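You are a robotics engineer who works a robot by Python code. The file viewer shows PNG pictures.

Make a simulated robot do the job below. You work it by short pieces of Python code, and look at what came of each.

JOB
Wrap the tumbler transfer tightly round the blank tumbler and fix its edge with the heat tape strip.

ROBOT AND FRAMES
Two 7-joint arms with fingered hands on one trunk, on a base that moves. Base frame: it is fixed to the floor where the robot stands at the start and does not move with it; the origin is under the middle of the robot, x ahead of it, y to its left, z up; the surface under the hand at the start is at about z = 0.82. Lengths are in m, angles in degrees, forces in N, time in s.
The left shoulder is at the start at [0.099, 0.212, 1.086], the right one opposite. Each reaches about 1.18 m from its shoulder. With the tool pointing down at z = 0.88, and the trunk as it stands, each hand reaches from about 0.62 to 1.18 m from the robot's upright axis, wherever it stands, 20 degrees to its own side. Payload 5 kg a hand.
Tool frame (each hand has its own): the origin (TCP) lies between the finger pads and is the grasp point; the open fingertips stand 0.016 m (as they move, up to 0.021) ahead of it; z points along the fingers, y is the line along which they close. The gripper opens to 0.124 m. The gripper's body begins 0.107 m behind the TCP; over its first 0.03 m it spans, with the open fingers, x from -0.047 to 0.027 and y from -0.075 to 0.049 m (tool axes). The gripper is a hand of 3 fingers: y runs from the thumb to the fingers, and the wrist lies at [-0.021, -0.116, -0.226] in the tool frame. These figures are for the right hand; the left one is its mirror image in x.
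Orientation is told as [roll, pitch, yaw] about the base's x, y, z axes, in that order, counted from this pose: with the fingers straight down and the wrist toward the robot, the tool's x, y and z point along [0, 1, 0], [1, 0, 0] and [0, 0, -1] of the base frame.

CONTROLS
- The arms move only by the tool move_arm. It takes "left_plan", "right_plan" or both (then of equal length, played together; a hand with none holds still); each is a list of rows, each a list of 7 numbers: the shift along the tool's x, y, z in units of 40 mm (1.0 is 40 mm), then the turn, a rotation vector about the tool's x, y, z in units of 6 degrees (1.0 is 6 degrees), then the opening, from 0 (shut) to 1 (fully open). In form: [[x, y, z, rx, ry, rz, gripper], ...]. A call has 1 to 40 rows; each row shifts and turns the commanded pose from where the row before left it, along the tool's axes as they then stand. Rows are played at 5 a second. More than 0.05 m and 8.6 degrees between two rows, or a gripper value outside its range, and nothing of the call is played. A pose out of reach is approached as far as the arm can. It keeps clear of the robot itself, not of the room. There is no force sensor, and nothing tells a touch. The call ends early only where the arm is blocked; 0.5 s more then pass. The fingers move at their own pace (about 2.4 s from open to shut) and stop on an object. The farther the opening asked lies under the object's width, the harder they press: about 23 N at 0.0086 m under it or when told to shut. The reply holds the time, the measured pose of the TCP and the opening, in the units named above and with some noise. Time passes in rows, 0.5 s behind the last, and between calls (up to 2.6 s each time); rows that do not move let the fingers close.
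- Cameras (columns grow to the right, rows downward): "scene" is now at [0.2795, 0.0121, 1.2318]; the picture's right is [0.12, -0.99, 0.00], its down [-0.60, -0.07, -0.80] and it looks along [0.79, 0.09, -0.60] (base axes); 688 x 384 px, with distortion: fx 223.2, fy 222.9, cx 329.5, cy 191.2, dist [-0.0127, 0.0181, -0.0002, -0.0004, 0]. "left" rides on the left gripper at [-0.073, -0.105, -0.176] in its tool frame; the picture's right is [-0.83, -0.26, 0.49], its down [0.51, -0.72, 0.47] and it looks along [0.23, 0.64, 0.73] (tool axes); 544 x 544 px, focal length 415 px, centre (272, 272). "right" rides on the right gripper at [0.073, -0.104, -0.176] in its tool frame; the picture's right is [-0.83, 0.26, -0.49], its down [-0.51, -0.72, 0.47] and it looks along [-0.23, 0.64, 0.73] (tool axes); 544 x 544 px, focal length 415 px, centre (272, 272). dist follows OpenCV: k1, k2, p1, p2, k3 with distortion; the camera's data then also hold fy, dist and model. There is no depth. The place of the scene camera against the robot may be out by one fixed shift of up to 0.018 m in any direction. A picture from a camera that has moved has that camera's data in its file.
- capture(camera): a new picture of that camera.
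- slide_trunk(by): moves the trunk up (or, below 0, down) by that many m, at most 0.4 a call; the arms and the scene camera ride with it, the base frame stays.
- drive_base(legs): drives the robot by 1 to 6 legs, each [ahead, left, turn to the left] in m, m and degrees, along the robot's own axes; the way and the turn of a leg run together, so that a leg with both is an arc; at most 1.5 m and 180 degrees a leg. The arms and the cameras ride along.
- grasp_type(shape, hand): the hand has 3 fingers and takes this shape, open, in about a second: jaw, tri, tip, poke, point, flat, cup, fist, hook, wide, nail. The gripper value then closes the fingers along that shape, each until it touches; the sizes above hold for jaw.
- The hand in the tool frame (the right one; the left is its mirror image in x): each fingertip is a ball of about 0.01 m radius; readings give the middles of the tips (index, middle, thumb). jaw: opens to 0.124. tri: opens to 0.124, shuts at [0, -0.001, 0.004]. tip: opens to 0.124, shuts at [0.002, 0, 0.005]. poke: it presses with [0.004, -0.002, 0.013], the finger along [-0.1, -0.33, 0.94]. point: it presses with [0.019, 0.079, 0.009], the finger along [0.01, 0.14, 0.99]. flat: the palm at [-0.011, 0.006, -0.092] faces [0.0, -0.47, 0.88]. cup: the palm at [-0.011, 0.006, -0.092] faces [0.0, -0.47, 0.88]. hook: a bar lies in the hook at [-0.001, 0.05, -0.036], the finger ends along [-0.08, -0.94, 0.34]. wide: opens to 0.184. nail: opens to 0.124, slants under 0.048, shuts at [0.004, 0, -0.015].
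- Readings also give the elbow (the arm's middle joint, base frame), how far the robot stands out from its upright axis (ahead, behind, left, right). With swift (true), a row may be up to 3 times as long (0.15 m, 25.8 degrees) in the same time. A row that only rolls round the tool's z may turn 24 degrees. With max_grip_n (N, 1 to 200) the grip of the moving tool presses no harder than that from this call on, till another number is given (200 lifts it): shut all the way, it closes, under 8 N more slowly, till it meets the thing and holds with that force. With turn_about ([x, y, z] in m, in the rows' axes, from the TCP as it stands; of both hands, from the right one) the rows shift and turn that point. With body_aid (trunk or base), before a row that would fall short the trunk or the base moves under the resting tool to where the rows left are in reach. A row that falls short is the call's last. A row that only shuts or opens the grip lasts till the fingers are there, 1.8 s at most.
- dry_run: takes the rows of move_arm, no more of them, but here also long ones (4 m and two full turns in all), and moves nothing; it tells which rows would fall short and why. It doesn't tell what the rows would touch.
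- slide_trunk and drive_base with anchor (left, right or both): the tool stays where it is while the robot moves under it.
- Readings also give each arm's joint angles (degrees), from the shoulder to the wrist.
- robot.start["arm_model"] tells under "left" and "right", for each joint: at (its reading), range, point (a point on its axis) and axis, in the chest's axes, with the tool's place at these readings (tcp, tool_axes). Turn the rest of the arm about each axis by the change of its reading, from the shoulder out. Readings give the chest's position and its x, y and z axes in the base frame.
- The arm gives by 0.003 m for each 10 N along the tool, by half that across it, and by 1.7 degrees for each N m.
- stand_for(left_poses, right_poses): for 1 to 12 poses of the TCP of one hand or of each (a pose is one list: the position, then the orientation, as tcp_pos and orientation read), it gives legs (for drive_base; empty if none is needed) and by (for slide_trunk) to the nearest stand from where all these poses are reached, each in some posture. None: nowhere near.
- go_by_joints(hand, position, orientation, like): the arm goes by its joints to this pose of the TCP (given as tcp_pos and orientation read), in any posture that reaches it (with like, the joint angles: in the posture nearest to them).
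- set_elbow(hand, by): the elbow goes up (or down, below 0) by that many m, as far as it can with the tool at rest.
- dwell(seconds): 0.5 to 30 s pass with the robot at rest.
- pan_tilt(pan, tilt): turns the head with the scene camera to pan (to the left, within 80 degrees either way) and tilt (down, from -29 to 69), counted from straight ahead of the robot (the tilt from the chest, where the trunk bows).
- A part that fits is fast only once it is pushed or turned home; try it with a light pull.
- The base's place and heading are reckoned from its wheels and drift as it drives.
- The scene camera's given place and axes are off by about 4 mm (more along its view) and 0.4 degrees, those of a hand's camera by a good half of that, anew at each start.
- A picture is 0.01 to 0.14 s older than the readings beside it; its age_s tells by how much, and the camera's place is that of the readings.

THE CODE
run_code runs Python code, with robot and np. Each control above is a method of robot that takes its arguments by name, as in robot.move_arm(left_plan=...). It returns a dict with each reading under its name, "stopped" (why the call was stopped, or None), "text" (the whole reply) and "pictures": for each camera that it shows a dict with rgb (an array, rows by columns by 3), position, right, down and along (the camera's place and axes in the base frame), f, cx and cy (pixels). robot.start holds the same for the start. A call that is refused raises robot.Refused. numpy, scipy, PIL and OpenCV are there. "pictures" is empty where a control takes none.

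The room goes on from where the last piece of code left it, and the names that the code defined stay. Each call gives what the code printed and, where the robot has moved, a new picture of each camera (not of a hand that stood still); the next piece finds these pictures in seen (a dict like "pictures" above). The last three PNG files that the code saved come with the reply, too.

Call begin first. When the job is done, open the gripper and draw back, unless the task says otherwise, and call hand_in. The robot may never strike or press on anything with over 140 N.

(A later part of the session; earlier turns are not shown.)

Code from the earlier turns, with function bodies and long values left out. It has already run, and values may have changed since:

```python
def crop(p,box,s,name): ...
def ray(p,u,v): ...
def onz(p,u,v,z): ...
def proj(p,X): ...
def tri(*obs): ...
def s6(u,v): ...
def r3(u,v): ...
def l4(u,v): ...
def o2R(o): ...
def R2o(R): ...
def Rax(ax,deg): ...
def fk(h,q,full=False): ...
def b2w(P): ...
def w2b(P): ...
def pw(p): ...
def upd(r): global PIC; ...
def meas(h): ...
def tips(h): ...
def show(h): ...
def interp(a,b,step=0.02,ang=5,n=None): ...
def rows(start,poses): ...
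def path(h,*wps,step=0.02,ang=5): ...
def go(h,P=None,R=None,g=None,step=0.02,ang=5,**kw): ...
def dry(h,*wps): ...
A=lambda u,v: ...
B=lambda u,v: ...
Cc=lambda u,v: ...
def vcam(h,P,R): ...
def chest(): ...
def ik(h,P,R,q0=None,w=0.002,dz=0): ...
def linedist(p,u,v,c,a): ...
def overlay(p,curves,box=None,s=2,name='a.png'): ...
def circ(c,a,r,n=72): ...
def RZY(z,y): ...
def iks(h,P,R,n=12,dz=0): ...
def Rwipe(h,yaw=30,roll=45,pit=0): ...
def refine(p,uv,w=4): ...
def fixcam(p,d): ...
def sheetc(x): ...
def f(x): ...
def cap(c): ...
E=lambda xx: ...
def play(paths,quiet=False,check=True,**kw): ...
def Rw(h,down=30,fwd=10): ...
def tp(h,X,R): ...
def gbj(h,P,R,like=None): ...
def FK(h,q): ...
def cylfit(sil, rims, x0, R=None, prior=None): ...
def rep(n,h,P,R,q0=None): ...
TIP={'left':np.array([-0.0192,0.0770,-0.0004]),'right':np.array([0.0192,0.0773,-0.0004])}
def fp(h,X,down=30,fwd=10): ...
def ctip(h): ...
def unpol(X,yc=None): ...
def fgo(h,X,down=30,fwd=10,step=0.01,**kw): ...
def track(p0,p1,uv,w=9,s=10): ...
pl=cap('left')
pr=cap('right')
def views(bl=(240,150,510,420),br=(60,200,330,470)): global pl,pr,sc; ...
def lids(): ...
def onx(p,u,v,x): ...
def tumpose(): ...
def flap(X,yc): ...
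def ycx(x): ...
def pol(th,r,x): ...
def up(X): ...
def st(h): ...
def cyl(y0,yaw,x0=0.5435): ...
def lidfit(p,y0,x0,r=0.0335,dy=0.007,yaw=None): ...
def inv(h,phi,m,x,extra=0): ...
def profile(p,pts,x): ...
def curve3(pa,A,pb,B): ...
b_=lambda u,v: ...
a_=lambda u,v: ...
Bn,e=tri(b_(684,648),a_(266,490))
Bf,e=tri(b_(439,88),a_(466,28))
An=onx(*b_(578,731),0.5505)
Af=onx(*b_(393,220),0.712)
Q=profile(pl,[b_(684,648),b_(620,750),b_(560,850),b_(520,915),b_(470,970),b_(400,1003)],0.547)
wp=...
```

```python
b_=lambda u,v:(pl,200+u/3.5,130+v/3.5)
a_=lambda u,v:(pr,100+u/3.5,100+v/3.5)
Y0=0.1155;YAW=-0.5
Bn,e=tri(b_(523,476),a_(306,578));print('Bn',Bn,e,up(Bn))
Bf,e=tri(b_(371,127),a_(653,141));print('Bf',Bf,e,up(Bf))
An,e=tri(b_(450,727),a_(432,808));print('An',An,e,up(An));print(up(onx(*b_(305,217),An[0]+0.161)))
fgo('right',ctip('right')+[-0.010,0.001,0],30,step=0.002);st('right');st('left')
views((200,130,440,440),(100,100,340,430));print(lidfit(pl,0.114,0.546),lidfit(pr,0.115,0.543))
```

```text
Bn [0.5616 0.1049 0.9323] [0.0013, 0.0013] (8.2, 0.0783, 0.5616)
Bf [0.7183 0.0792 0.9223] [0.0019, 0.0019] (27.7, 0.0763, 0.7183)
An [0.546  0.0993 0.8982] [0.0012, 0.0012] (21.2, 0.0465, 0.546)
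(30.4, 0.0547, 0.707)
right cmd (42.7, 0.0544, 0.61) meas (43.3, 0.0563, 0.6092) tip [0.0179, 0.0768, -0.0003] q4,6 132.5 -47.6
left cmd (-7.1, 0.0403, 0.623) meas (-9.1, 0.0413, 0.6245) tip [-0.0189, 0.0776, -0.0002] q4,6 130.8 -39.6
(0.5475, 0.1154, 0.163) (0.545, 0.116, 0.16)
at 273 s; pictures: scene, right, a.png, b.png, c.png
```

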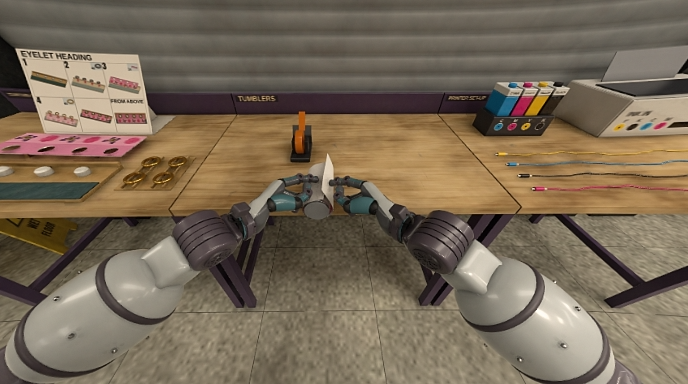

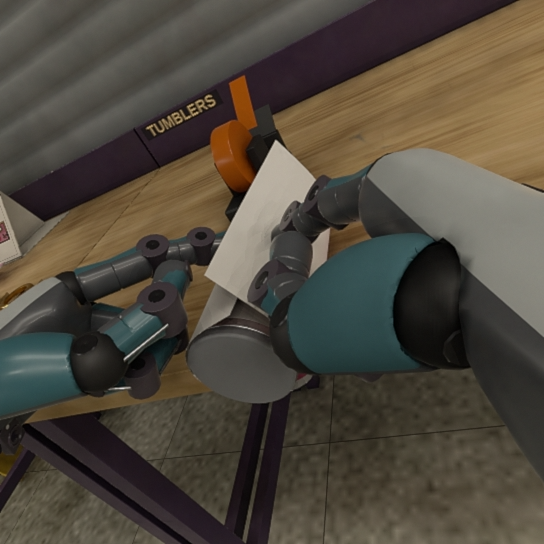

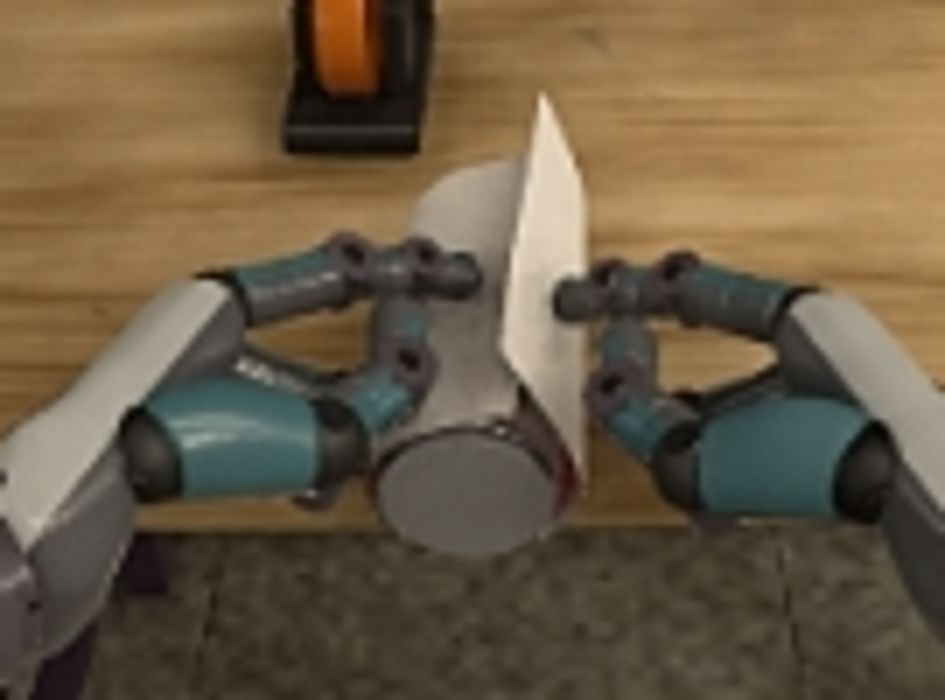

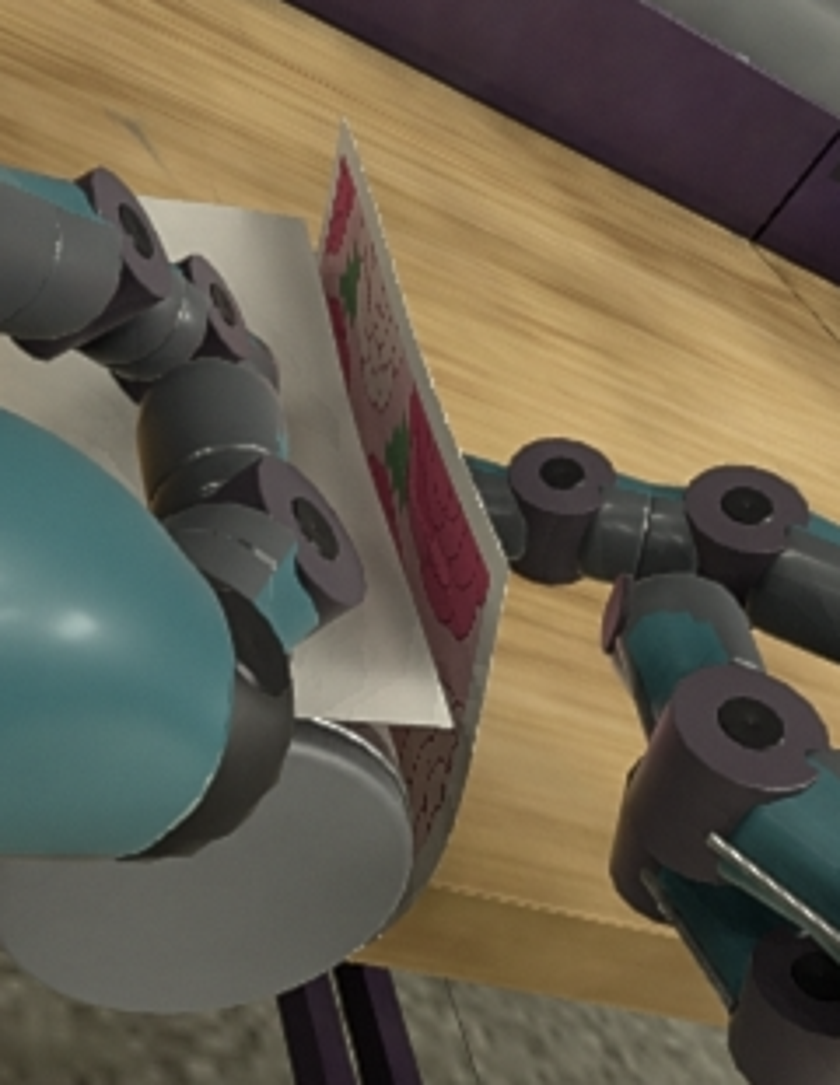

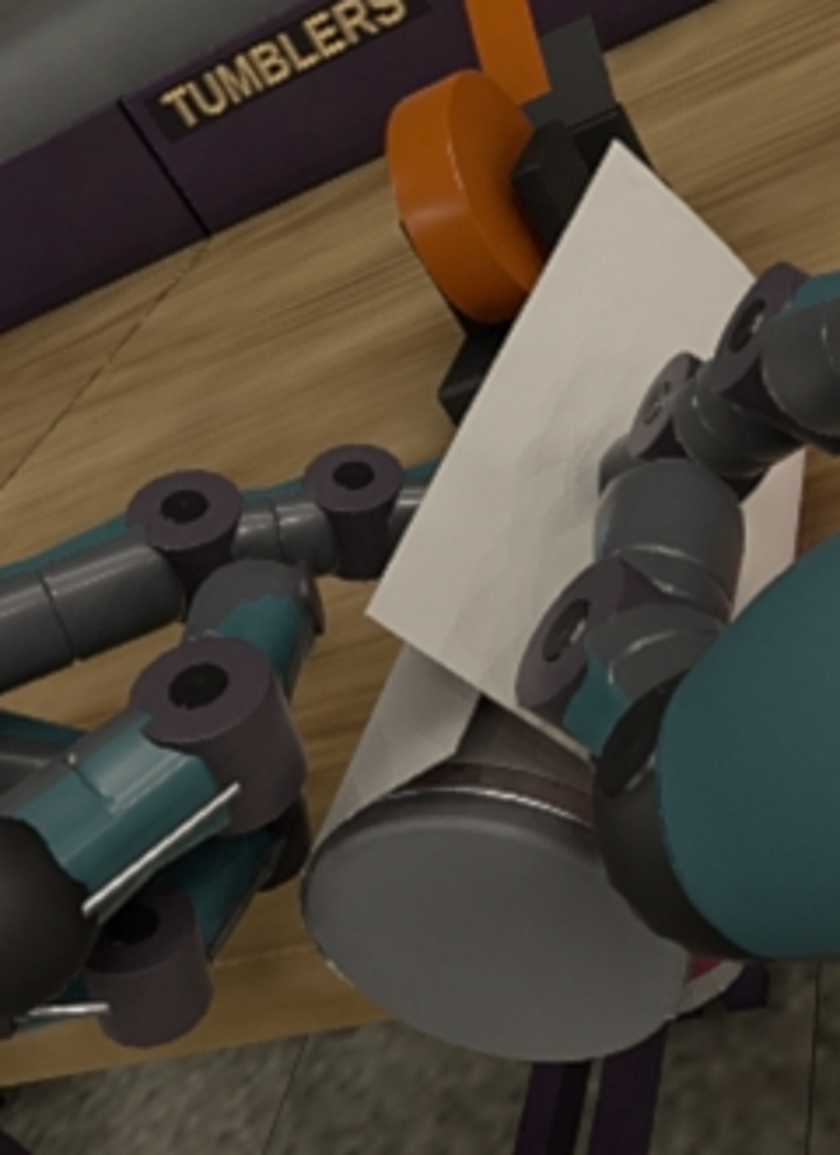

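```python
Y0=0.115;YAW=-1
wp=[fp('right',pol(th,r_,x),dn) for th,r_,x,dn in((40,0.051,0.6115,30),(38,0.0465,0.612,30))]
play({'right':path('right',*wp,step=0.002,ang=4)},quiet=True);st('left');st('right')
views((200,130,440,440),(100,100,340,430));print(lidfit(pl,0.114,0.546),lidfit(pr,0.115,0.543))
```

```text
left cmd (-7.8, 0.0403, 0.623) meas (-10.7, 0.0414, 0.6252) tip [-0.0187, 0.0782, -0.0005] q4,6 130.8 -39.7
right cmd (38.0, 0.0465, 0.612) meas (39.5, 0.0482, 0.6113) tip [0.0179, 0.0768, -0.0003] q4,6 132.0 -48.0
(0.5475, 0.1162, 0.163) (0.546, 0.1176, 0.178)
at 274 s; pictures: scene, right, left, a.png, b.png, c.png
```

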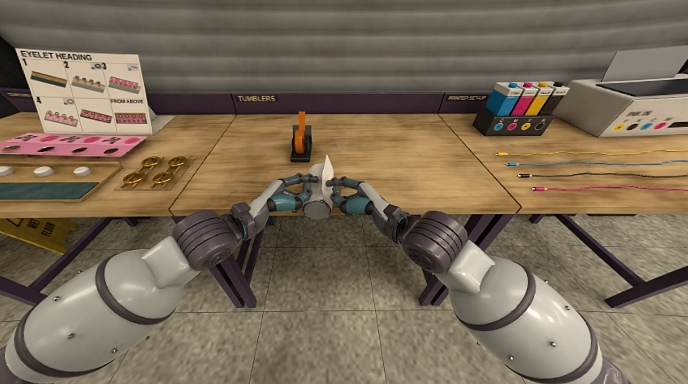

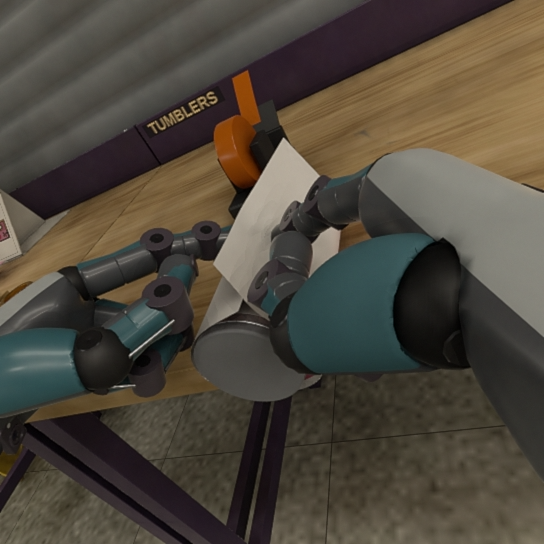

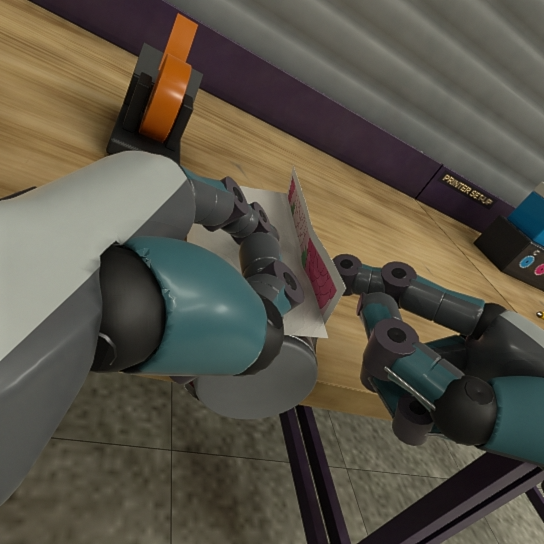

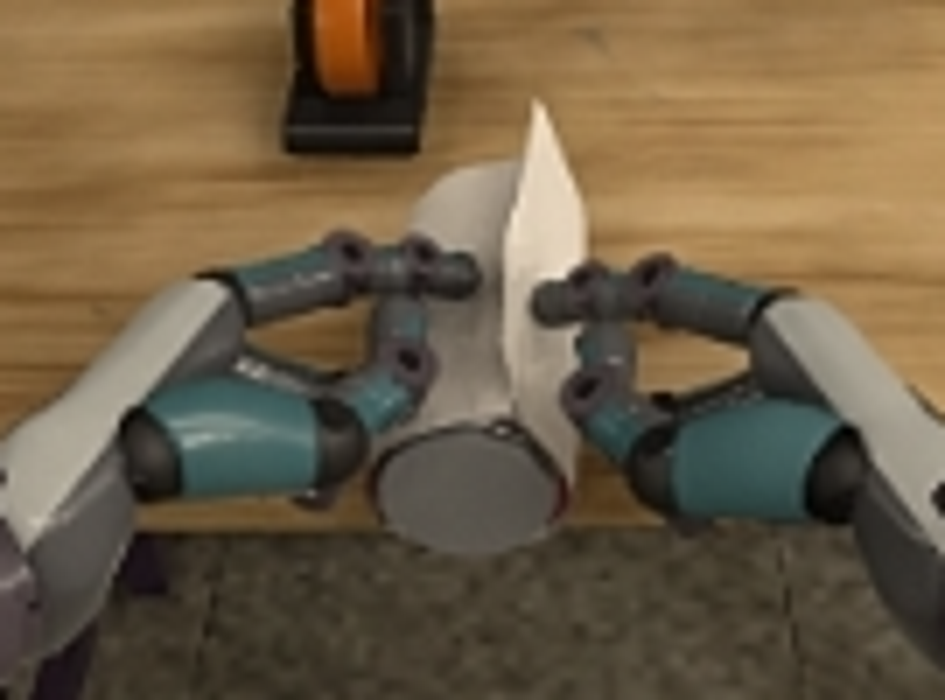

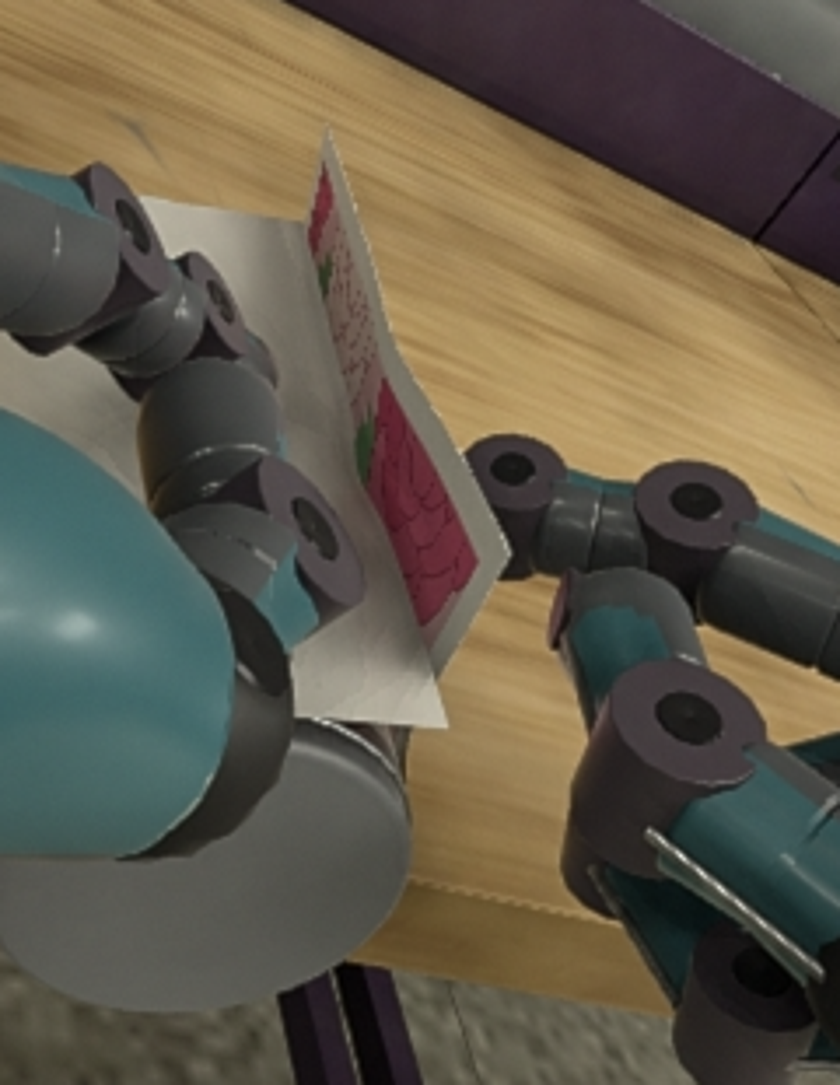

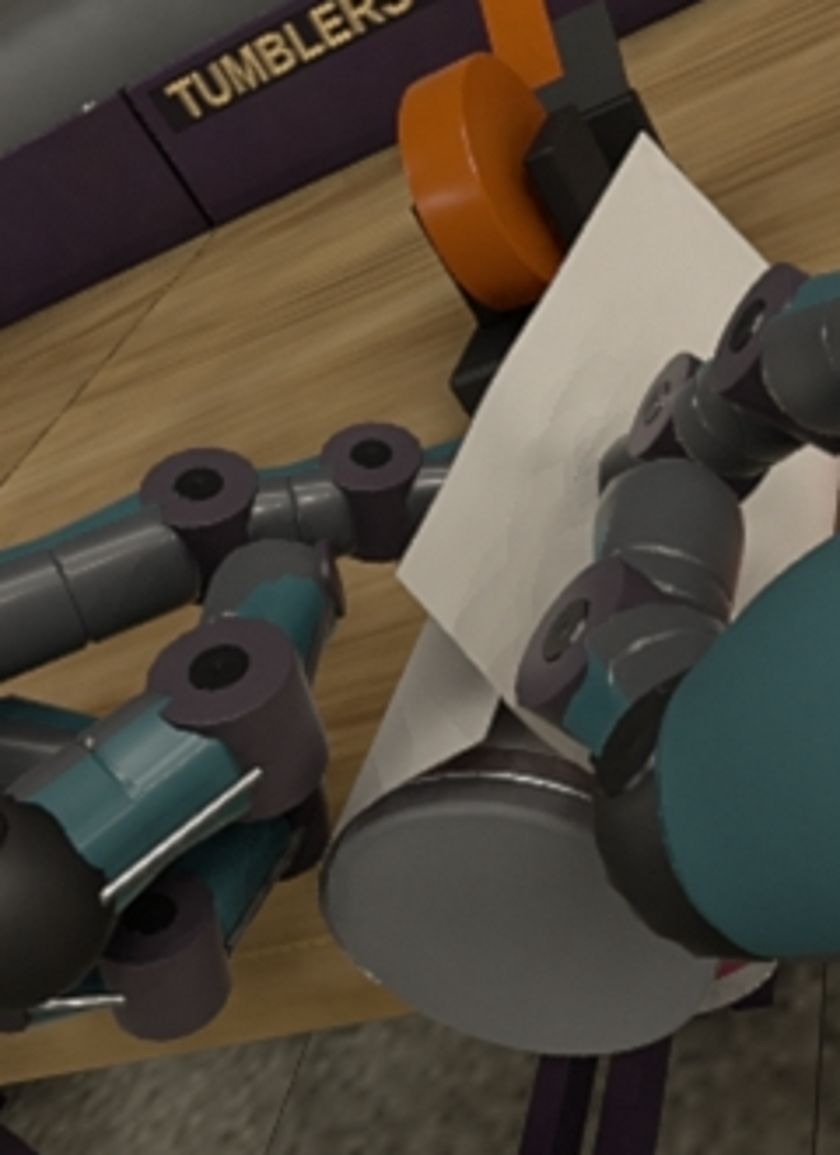

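```python
h='right';Y0=0.1155
wp=[fp(h,pol(43,0.055,0.611),30)]+[fp(h,inv(h,ph,m,0.611),dn) for ph,m,dn in((85,0.100,28),(70,0.092,26),(62,0.078,24),(62,0.064,24),(75,0.058,24),(88,0.056,25))]+[fp(h,pol(80,0.0425,0.611),26)]
play({h:path(h,*wp,step=0.006,ang=4)},quiet=True);st('left');st('right')
views((200,130,440,440),(100,70,340,400));print(lidfit(pl,0.114,0.546),lidfit(pr,0.115,0.543))
```

```text
left cmd (-7.1, 0.0403, 0.623) meas (-9.1, 0.0418, 0.6254) tip [-0.0194, 0.0783, -0.0003] q4,6 130.8 -39.7
right cmd (80.0, 0.0425, 0.611) meas (80.2, 0.0426, 0.6116) tip [0.0199, 0.0786, 0.0005] q4,6 129.5 -39.2
(0.548, 0.1154, 0.147) (0.548, 0.1184, 0.185)
at 278 s; pictures: scene, right, left, a.png, b.png, c.png
```

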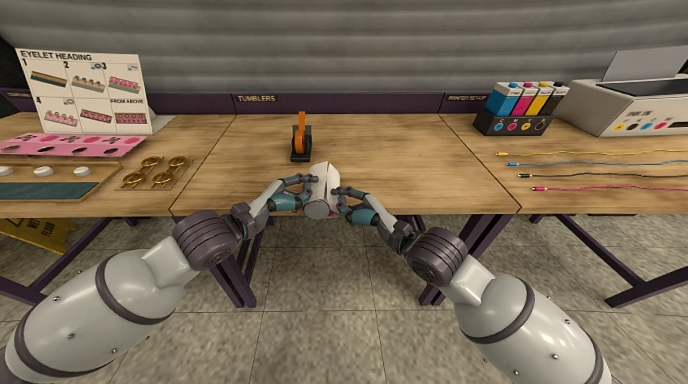

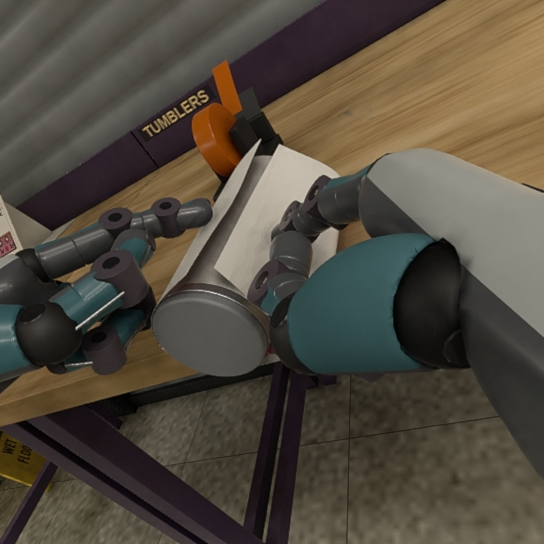

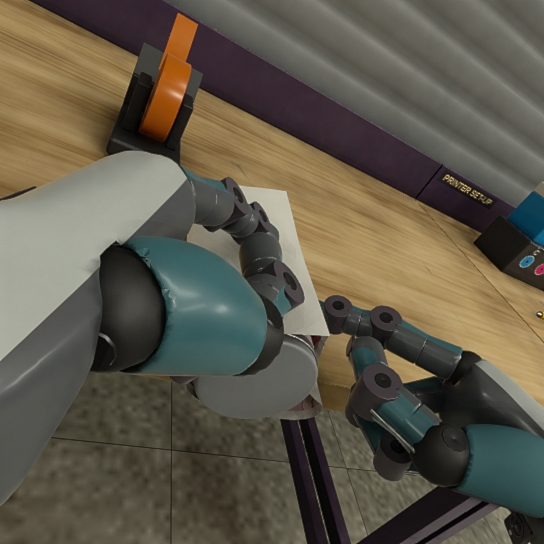

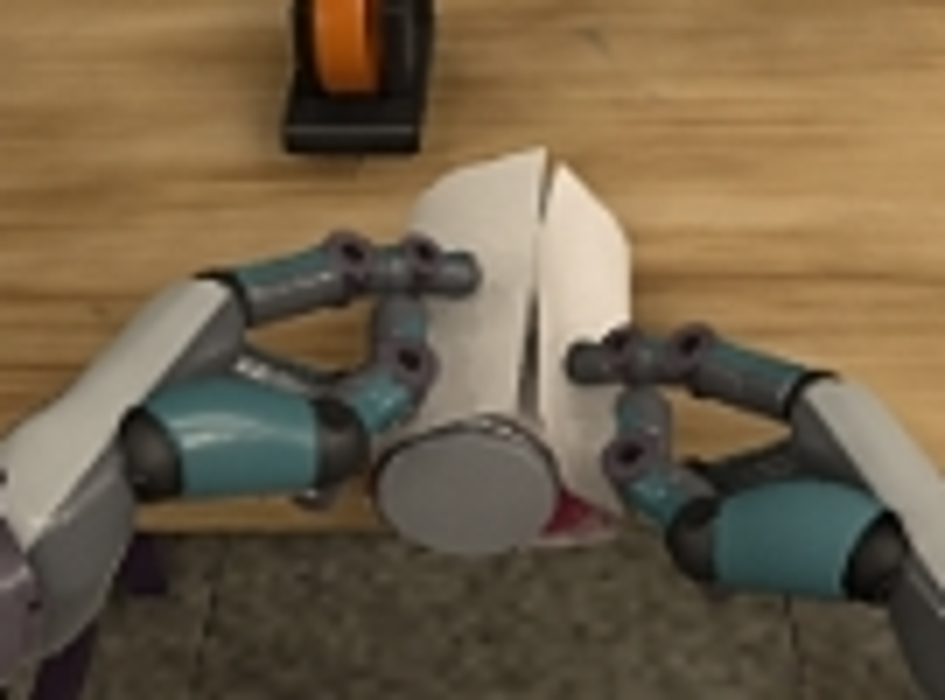

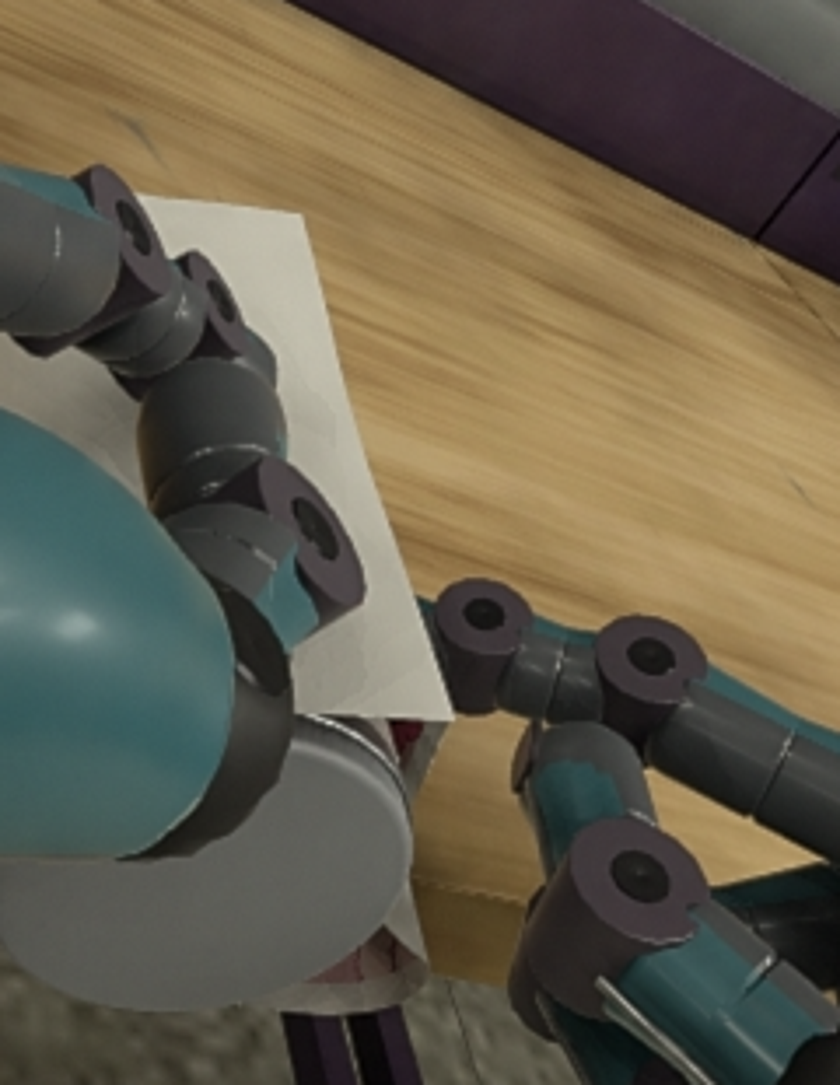

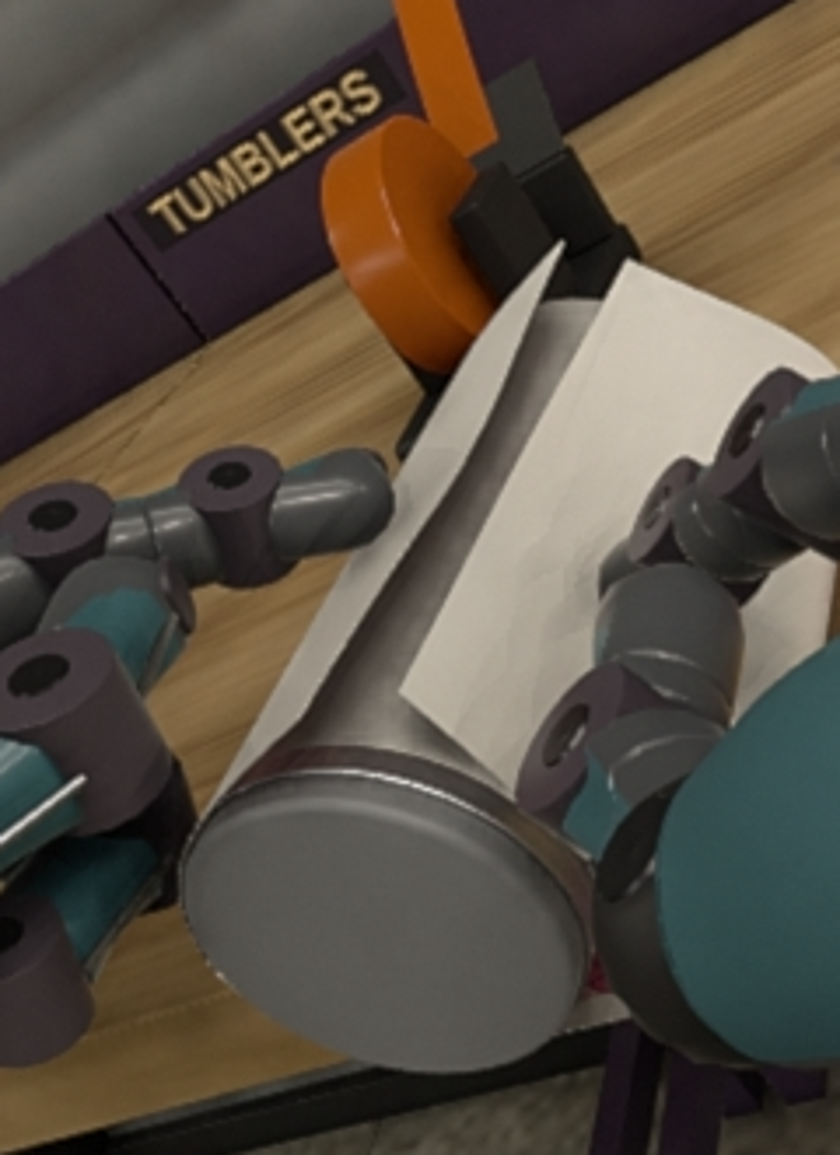

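```python
h='right';Y0=0.114;YAW=-2
wp=[fp(h,inv(h,ph,m,x),dn,fw) for ph,m,x,dn,fw in((75,0.085,0.611,25,10),(55,0.100,0.611,22,12),(35,0.102,0.611,18,16),(20,0.100,0.611,15,20),(21,0.085,0.620,15,20),(24,0.070,0.627,15,20),(28,0.060,0.629,16,20),(42,0.058,0.626,19,17),(58,0.057,0.625,22,14),(74,0.057,0.625,24,11),(88,0.058,0.625,25,10))]+[fp(h,pol(80,0.0425,0.625),26)]
for w in wp: print((w[0]+w[1]@TIP[h]).round(3),end=' ')
play({h:path(h,*wp,step=0.012,ang=4)},quiet=True);st('left');st('right')
views((170,130,440,440),(100,70,370,400));print(lidfit(pl,0.114,0.546),lidfit(pr,0.115,0.543))
```

```text
[0.611 0.063 0.883] [0.611 0.041 0.886] [0.611 0.023 0.866] [0.611 0.017 0.845] [0.62  0.031 0.841] [0.627 0.046 0.838] [0.629 0.055 0.837] [0.626 0.061 0.845] [0.625 0.066 0.851] [0.625 0.069 0.856] [0.625 0.071 0.859] [0.625 0.072 0.862] left cmd (-9.1, 0.0405, 0.623) meas (-10.9, 0.0421, 0.6255) tip [-0.0194, 0.0783, -0.0003] q4,6 130.7 -39.6
right cmd (80.0, 0.0425, 0.625) meas (79.7, 0.0433, 0.6257) tip [0.0175, 0.0782, 0.0005] q4,6 127.6 -38.9
(0.548, 0.1158, 0.153) (0.545, 0.1172, 0.198)
at 283 s; pictures: scene, right, left, a.png, b.png, c.png
```

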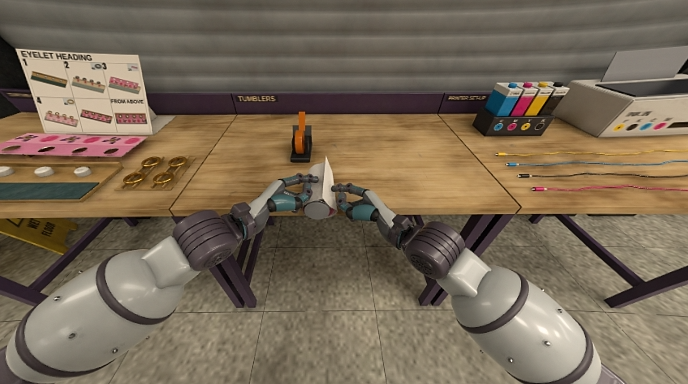

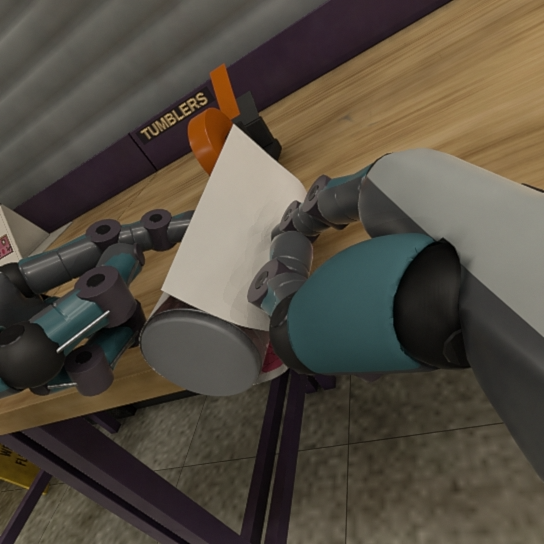

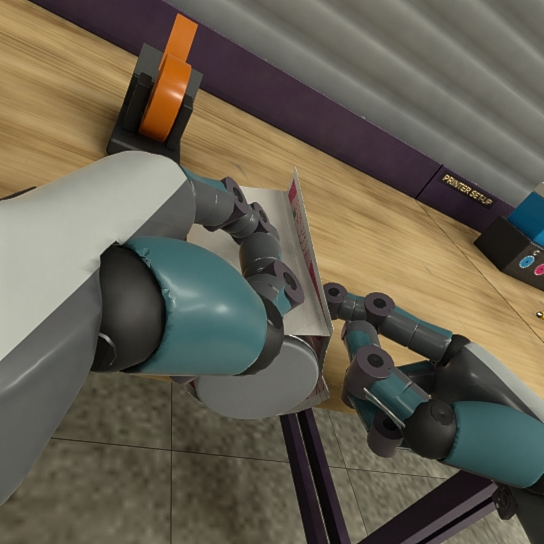

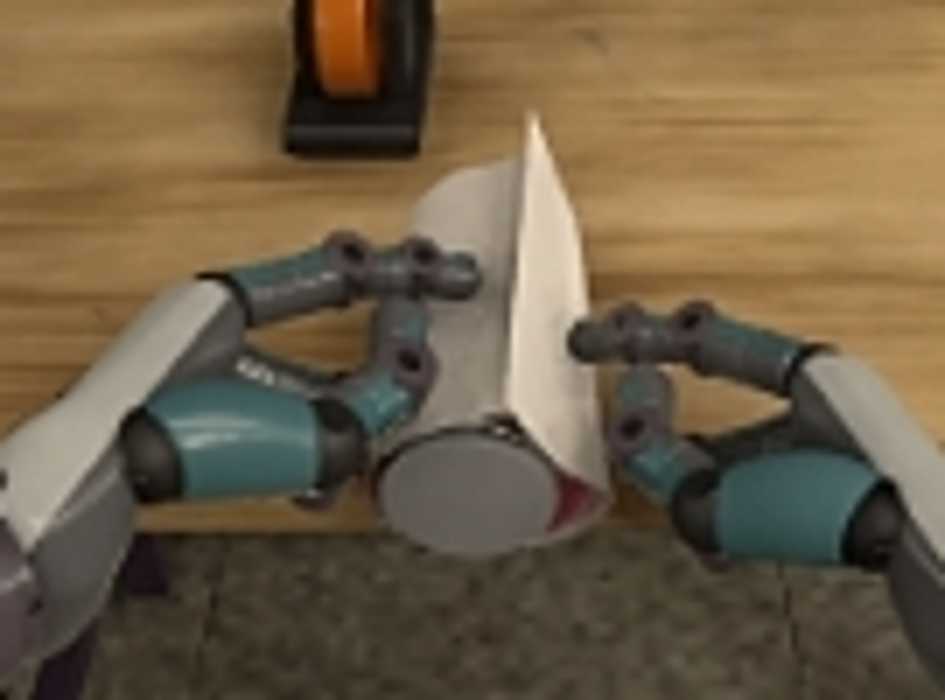

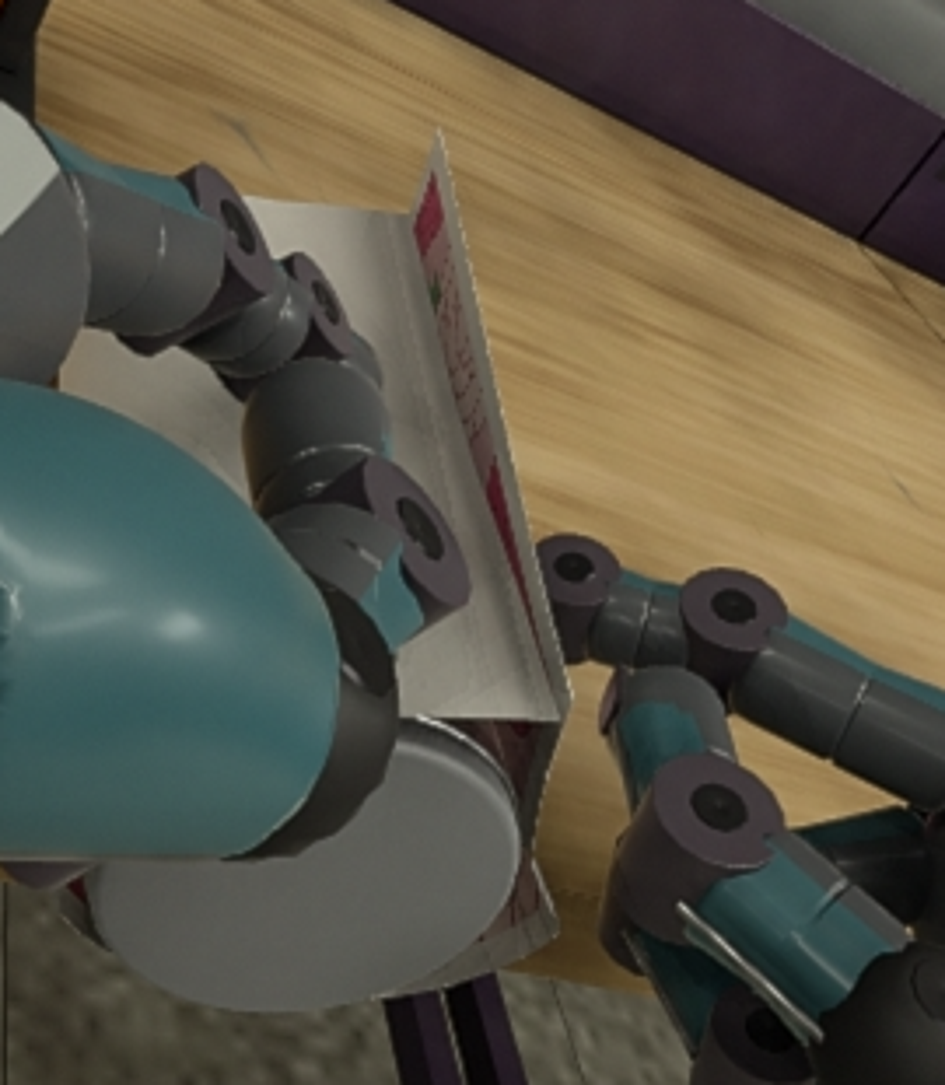

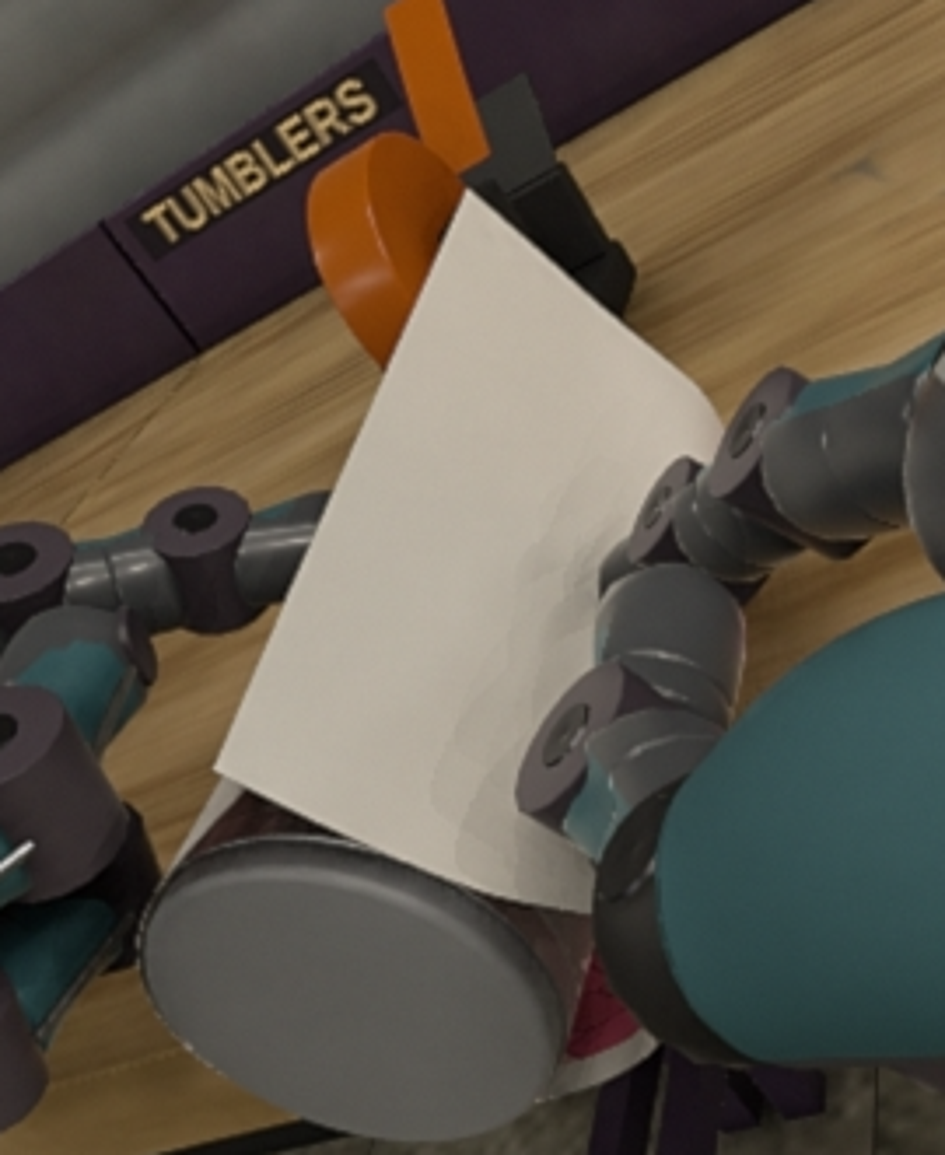

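```python
b_=lambda u,v:(pl,170+u/3.5,130+v/3.5)
a_=lambda u,v:(pr,100+u/3.5,70+v/3.5)
Y0=0.1148;YAW=-1.2
Bn,e=tri(b_(573,697),a_(214,768));print('Bn',Bn,e,up(Bn))
Bf,e=tri(b_(439,126),a_(469,187));print('Bf',Bf,e,up(Bf))
print('A',up(onx(*b_(556,720),0.547)),up(onx(*b_(411,213),0.708)),'kink',up(onx(*b_(557,937),0.552)));st('left');st('right')
Ya=Y0;PL=[];PR=[]
for t in np.linspace(0,1,13)[1:]:
    Y0=Ya+0.009*t
    PL.append(fp('left',pol(-8+1*t,0.0403+0.0008*min(1,3*t),0.624),27+33*t));PR.append(fp('right',pol(80-15*t,0.0425-0.001*t,0.625+0.004*t),26+3*t))
play({'left':PL,'right':PR},quiet=True);st('left');st('right')
views((170,130,440,440),(100,70,370,400));print(lidfit(pl,0.124,0.546),lidfit(pr,0.125,0.543))
```

```text
Bn [0.546  0.1011 0.9046] [0.0012, 0.0012] (17.2, 0.0521, 0.546)
Bf [0.7062 0.0934 0.9226] [0.0016, 0.0016] (16.2, 0.0706, 0.7062)
A (19.5, 0.0484, 0.547) (28.4, 0.0543, 0.708) kink (95.6, 0.0535, 0.552)
left cmd (-8.0, 0.0404, 0.623) meas (-9.9, 0.042, 0.6255) tip [-0.0194, 0.0783, -0.0003] q4,6 130.7 -39.6
right cmd (80.2, 0.0433, 0.625) meas (79.9, 0.0441, 0.6257) tip [0.0175, 0.0782, 0.0005] q4,6 127.6 -38.9
left cmd (-7.0, 0.0411, 0.624) meas (-9.9, 0.0427, 0.625) tip [-0.0182, 0.0769, -0.0002] q4,6 134.9 -72.8
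right cmd (65.0, 0.0415, 0.629) meas (67.1, 0.0431, 0.6299) tip [0.0175, 0.0782, 0.0005] q4,6 128.3 -43.7
(0.5495, 0.1238, 0.207) (0.5455, 0.124, 0.194)
at 285 s; pictures: scene, right, left, a.png, b.png, c.png
```

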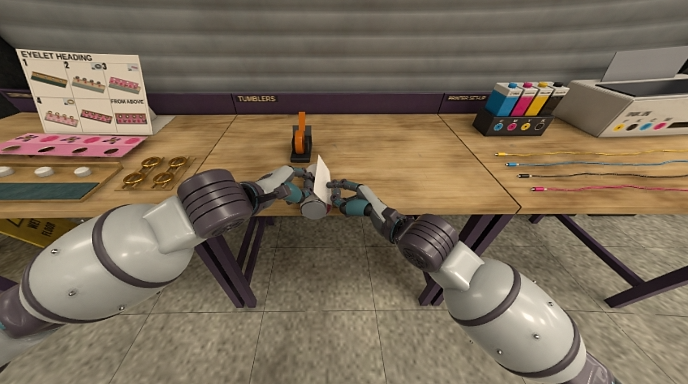

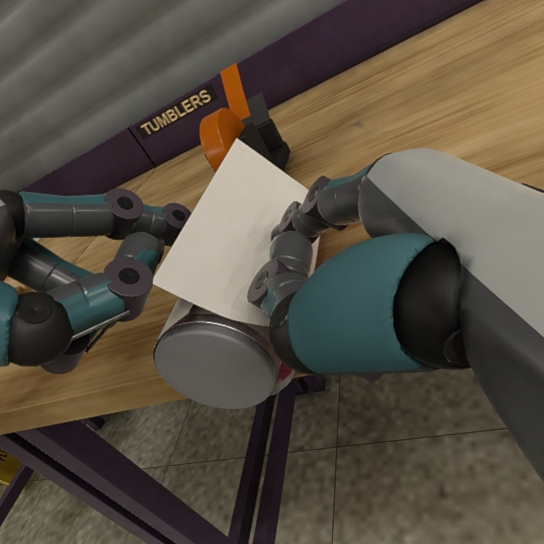

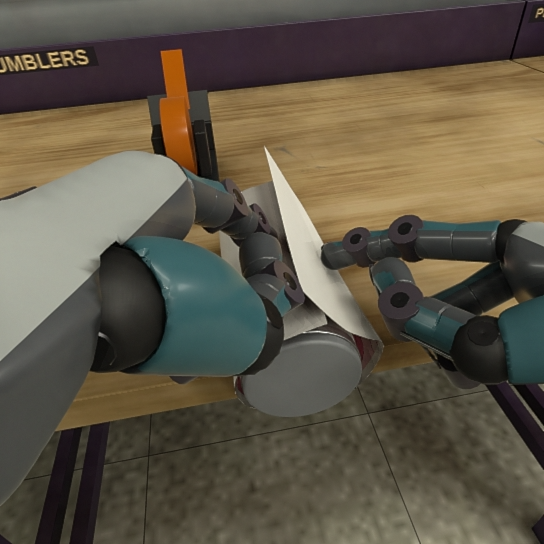

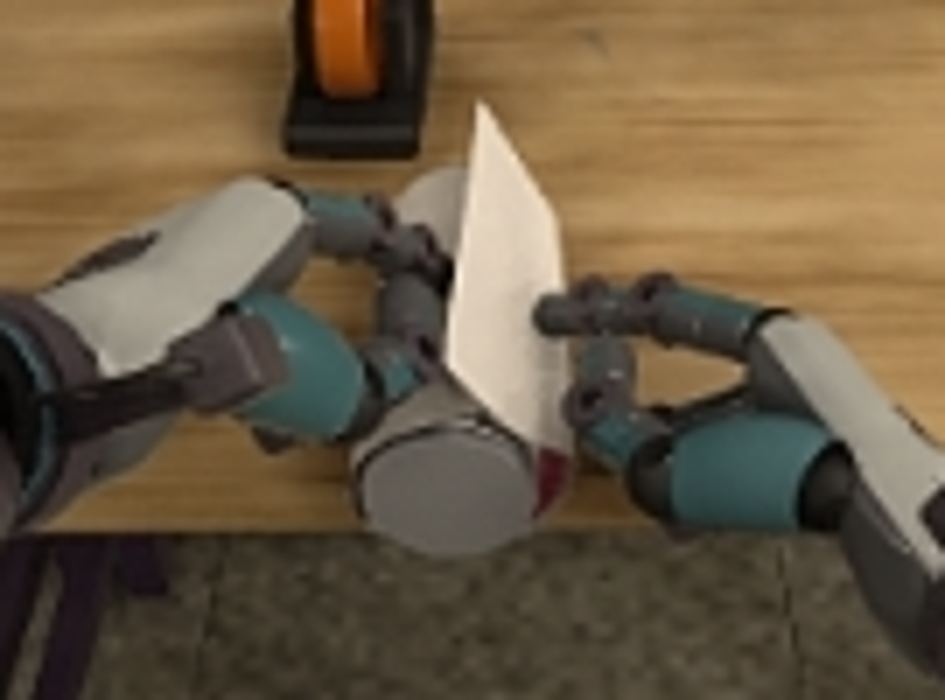

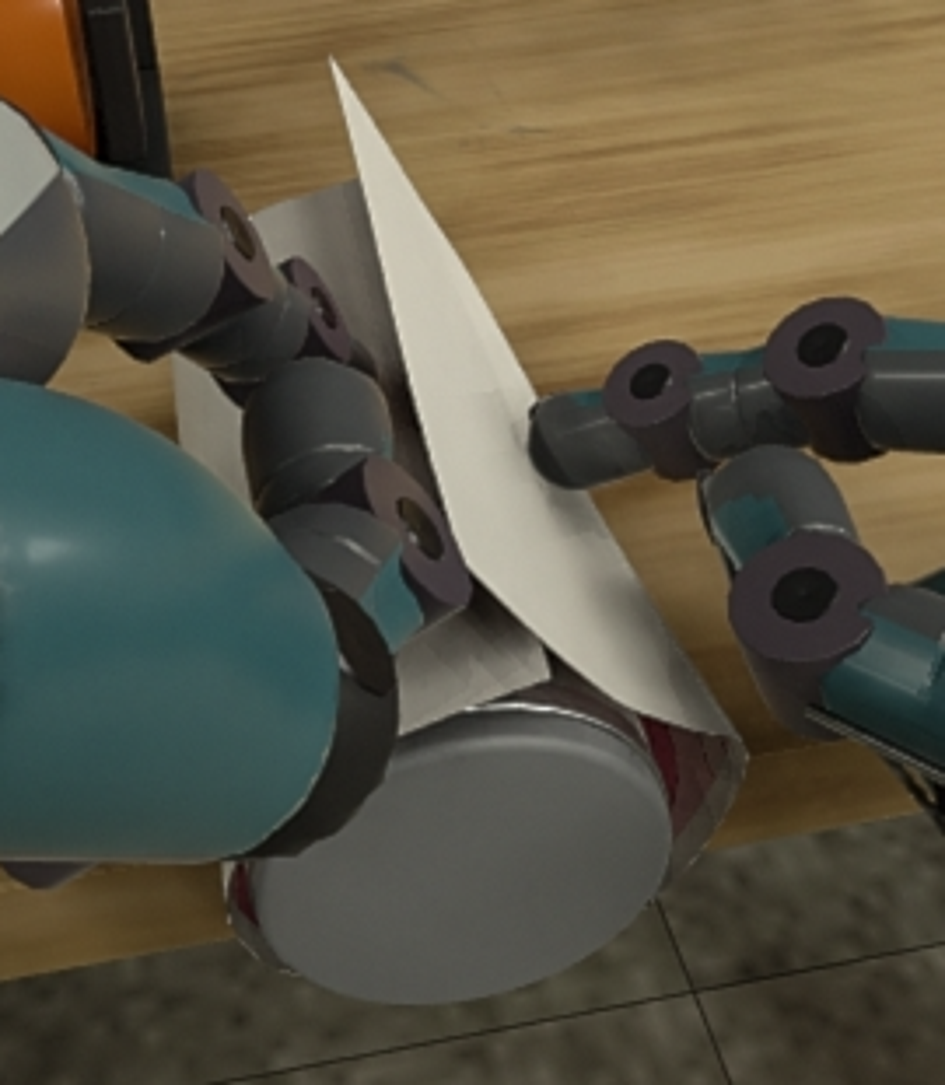

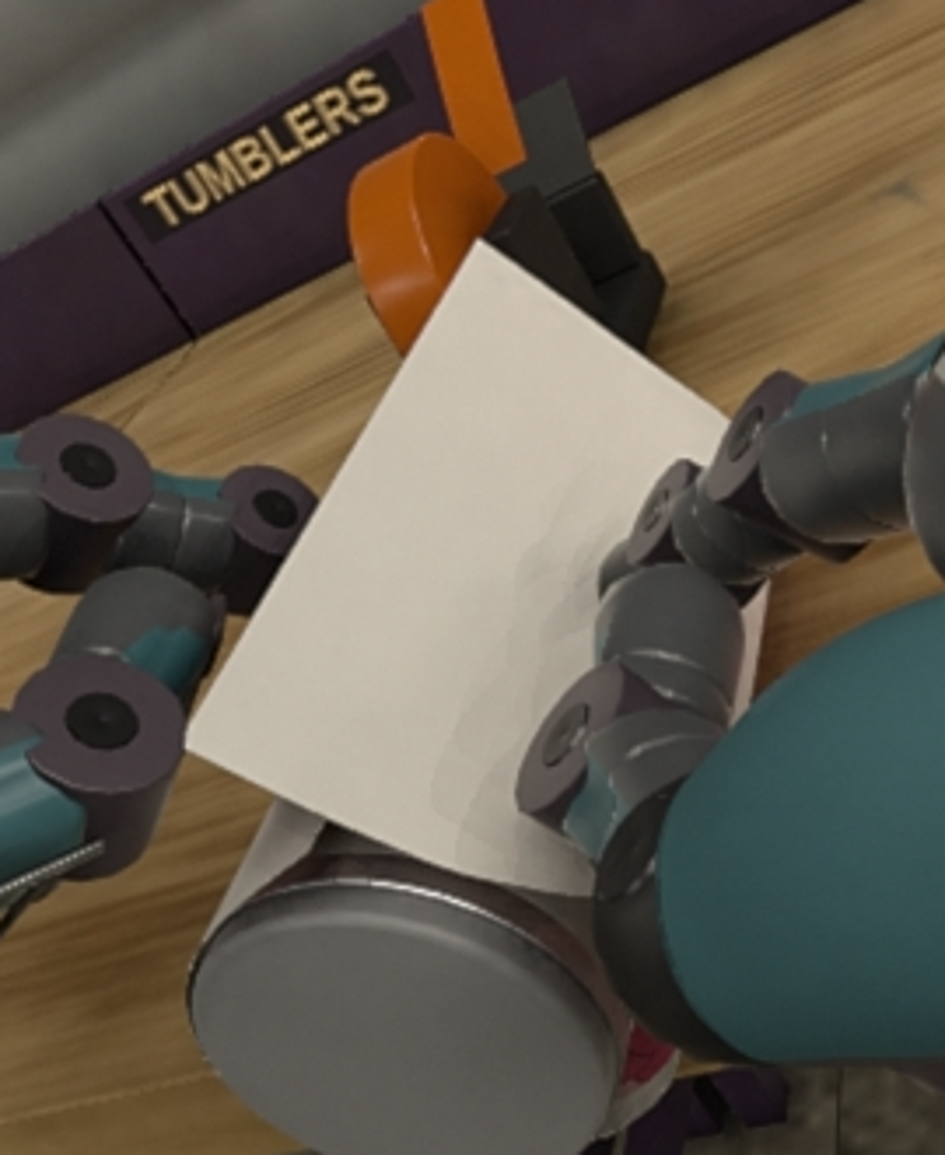

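```python
b_=lambda u,v:(pl,170+u/3.5,130+v/3.5)
a_=lambda u,v:(pr,100+u/3.5,70+v/3.5)
Y0=0.1222;YAW=-1
An,e=tri(b_(550,680),a_(310,857));print('An',An,e,up(An))
Bn,e=tri(b_(470,572),a_(184,745));print('Bn',Bn,e,up(Bn))
Bf,e=tri(b_(331,56),a_(479,238));print('Bf',Bf,e,up(Bf))
st('left');st('right')
wp=[fp('right',pol(th,r_,x),dn) for th,r_,x,dn in((55,0.0415,0.629,29),(45,0.041,0.629,30))]
play({'right':path('right',*wp,step=0.002,ang=4)},quiet=True);st('left');st('right')
views((170,130,440,440),(100,100,370,430));print(lidfit(pl,0.124,0.546),lidfit(pr,0.125,0.543))
```

```text
An [0.5491 0.1117 0.8958] [0.0018, 0.0018] (16.1, 0.0427, 0.5491)
Bn [0.5547 0.1219 0.9149] [0.0009, 0.0009] (1.5, 0.0601, 0.5547)
Bf [0.7181 0.1154 0.9199] [0.0024, 0.0024] (4.6, 0.0653, 0.7181)
left cmd (-9.2, 0.0413, 0.624) meas (-12.0, 0.043, 0.625) tip [-0.0182, 0.0769, -0.0002] q4,6 134.9 -72.8
right cmd (64.0, 0.0401, 0.629) meas (66.3, 0.0417, 0.6299) tip [0.0175, 0.0782, 0.0005] q4,6 128.3 -43.7
left cmd (-9.2, 0.0413, 0.624) meas (-9.9, 0.0429, 0.6249) tip [-0.0194, 0.0783, 0.0002] q4,6 134.9 -73.0
right cmd (45.0, 0.041, 0.629) meas (43.4, 0.0425, 0.6288) tip [0.0198, 0.0775, 0.0001] q4,6 129.3 -46.8
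(0.548, 0.1234, 0.202) (0.547, 0.1252, 0.186)
at 288 s; pictures: scene, right, left, a.png, b.png, c.png
```

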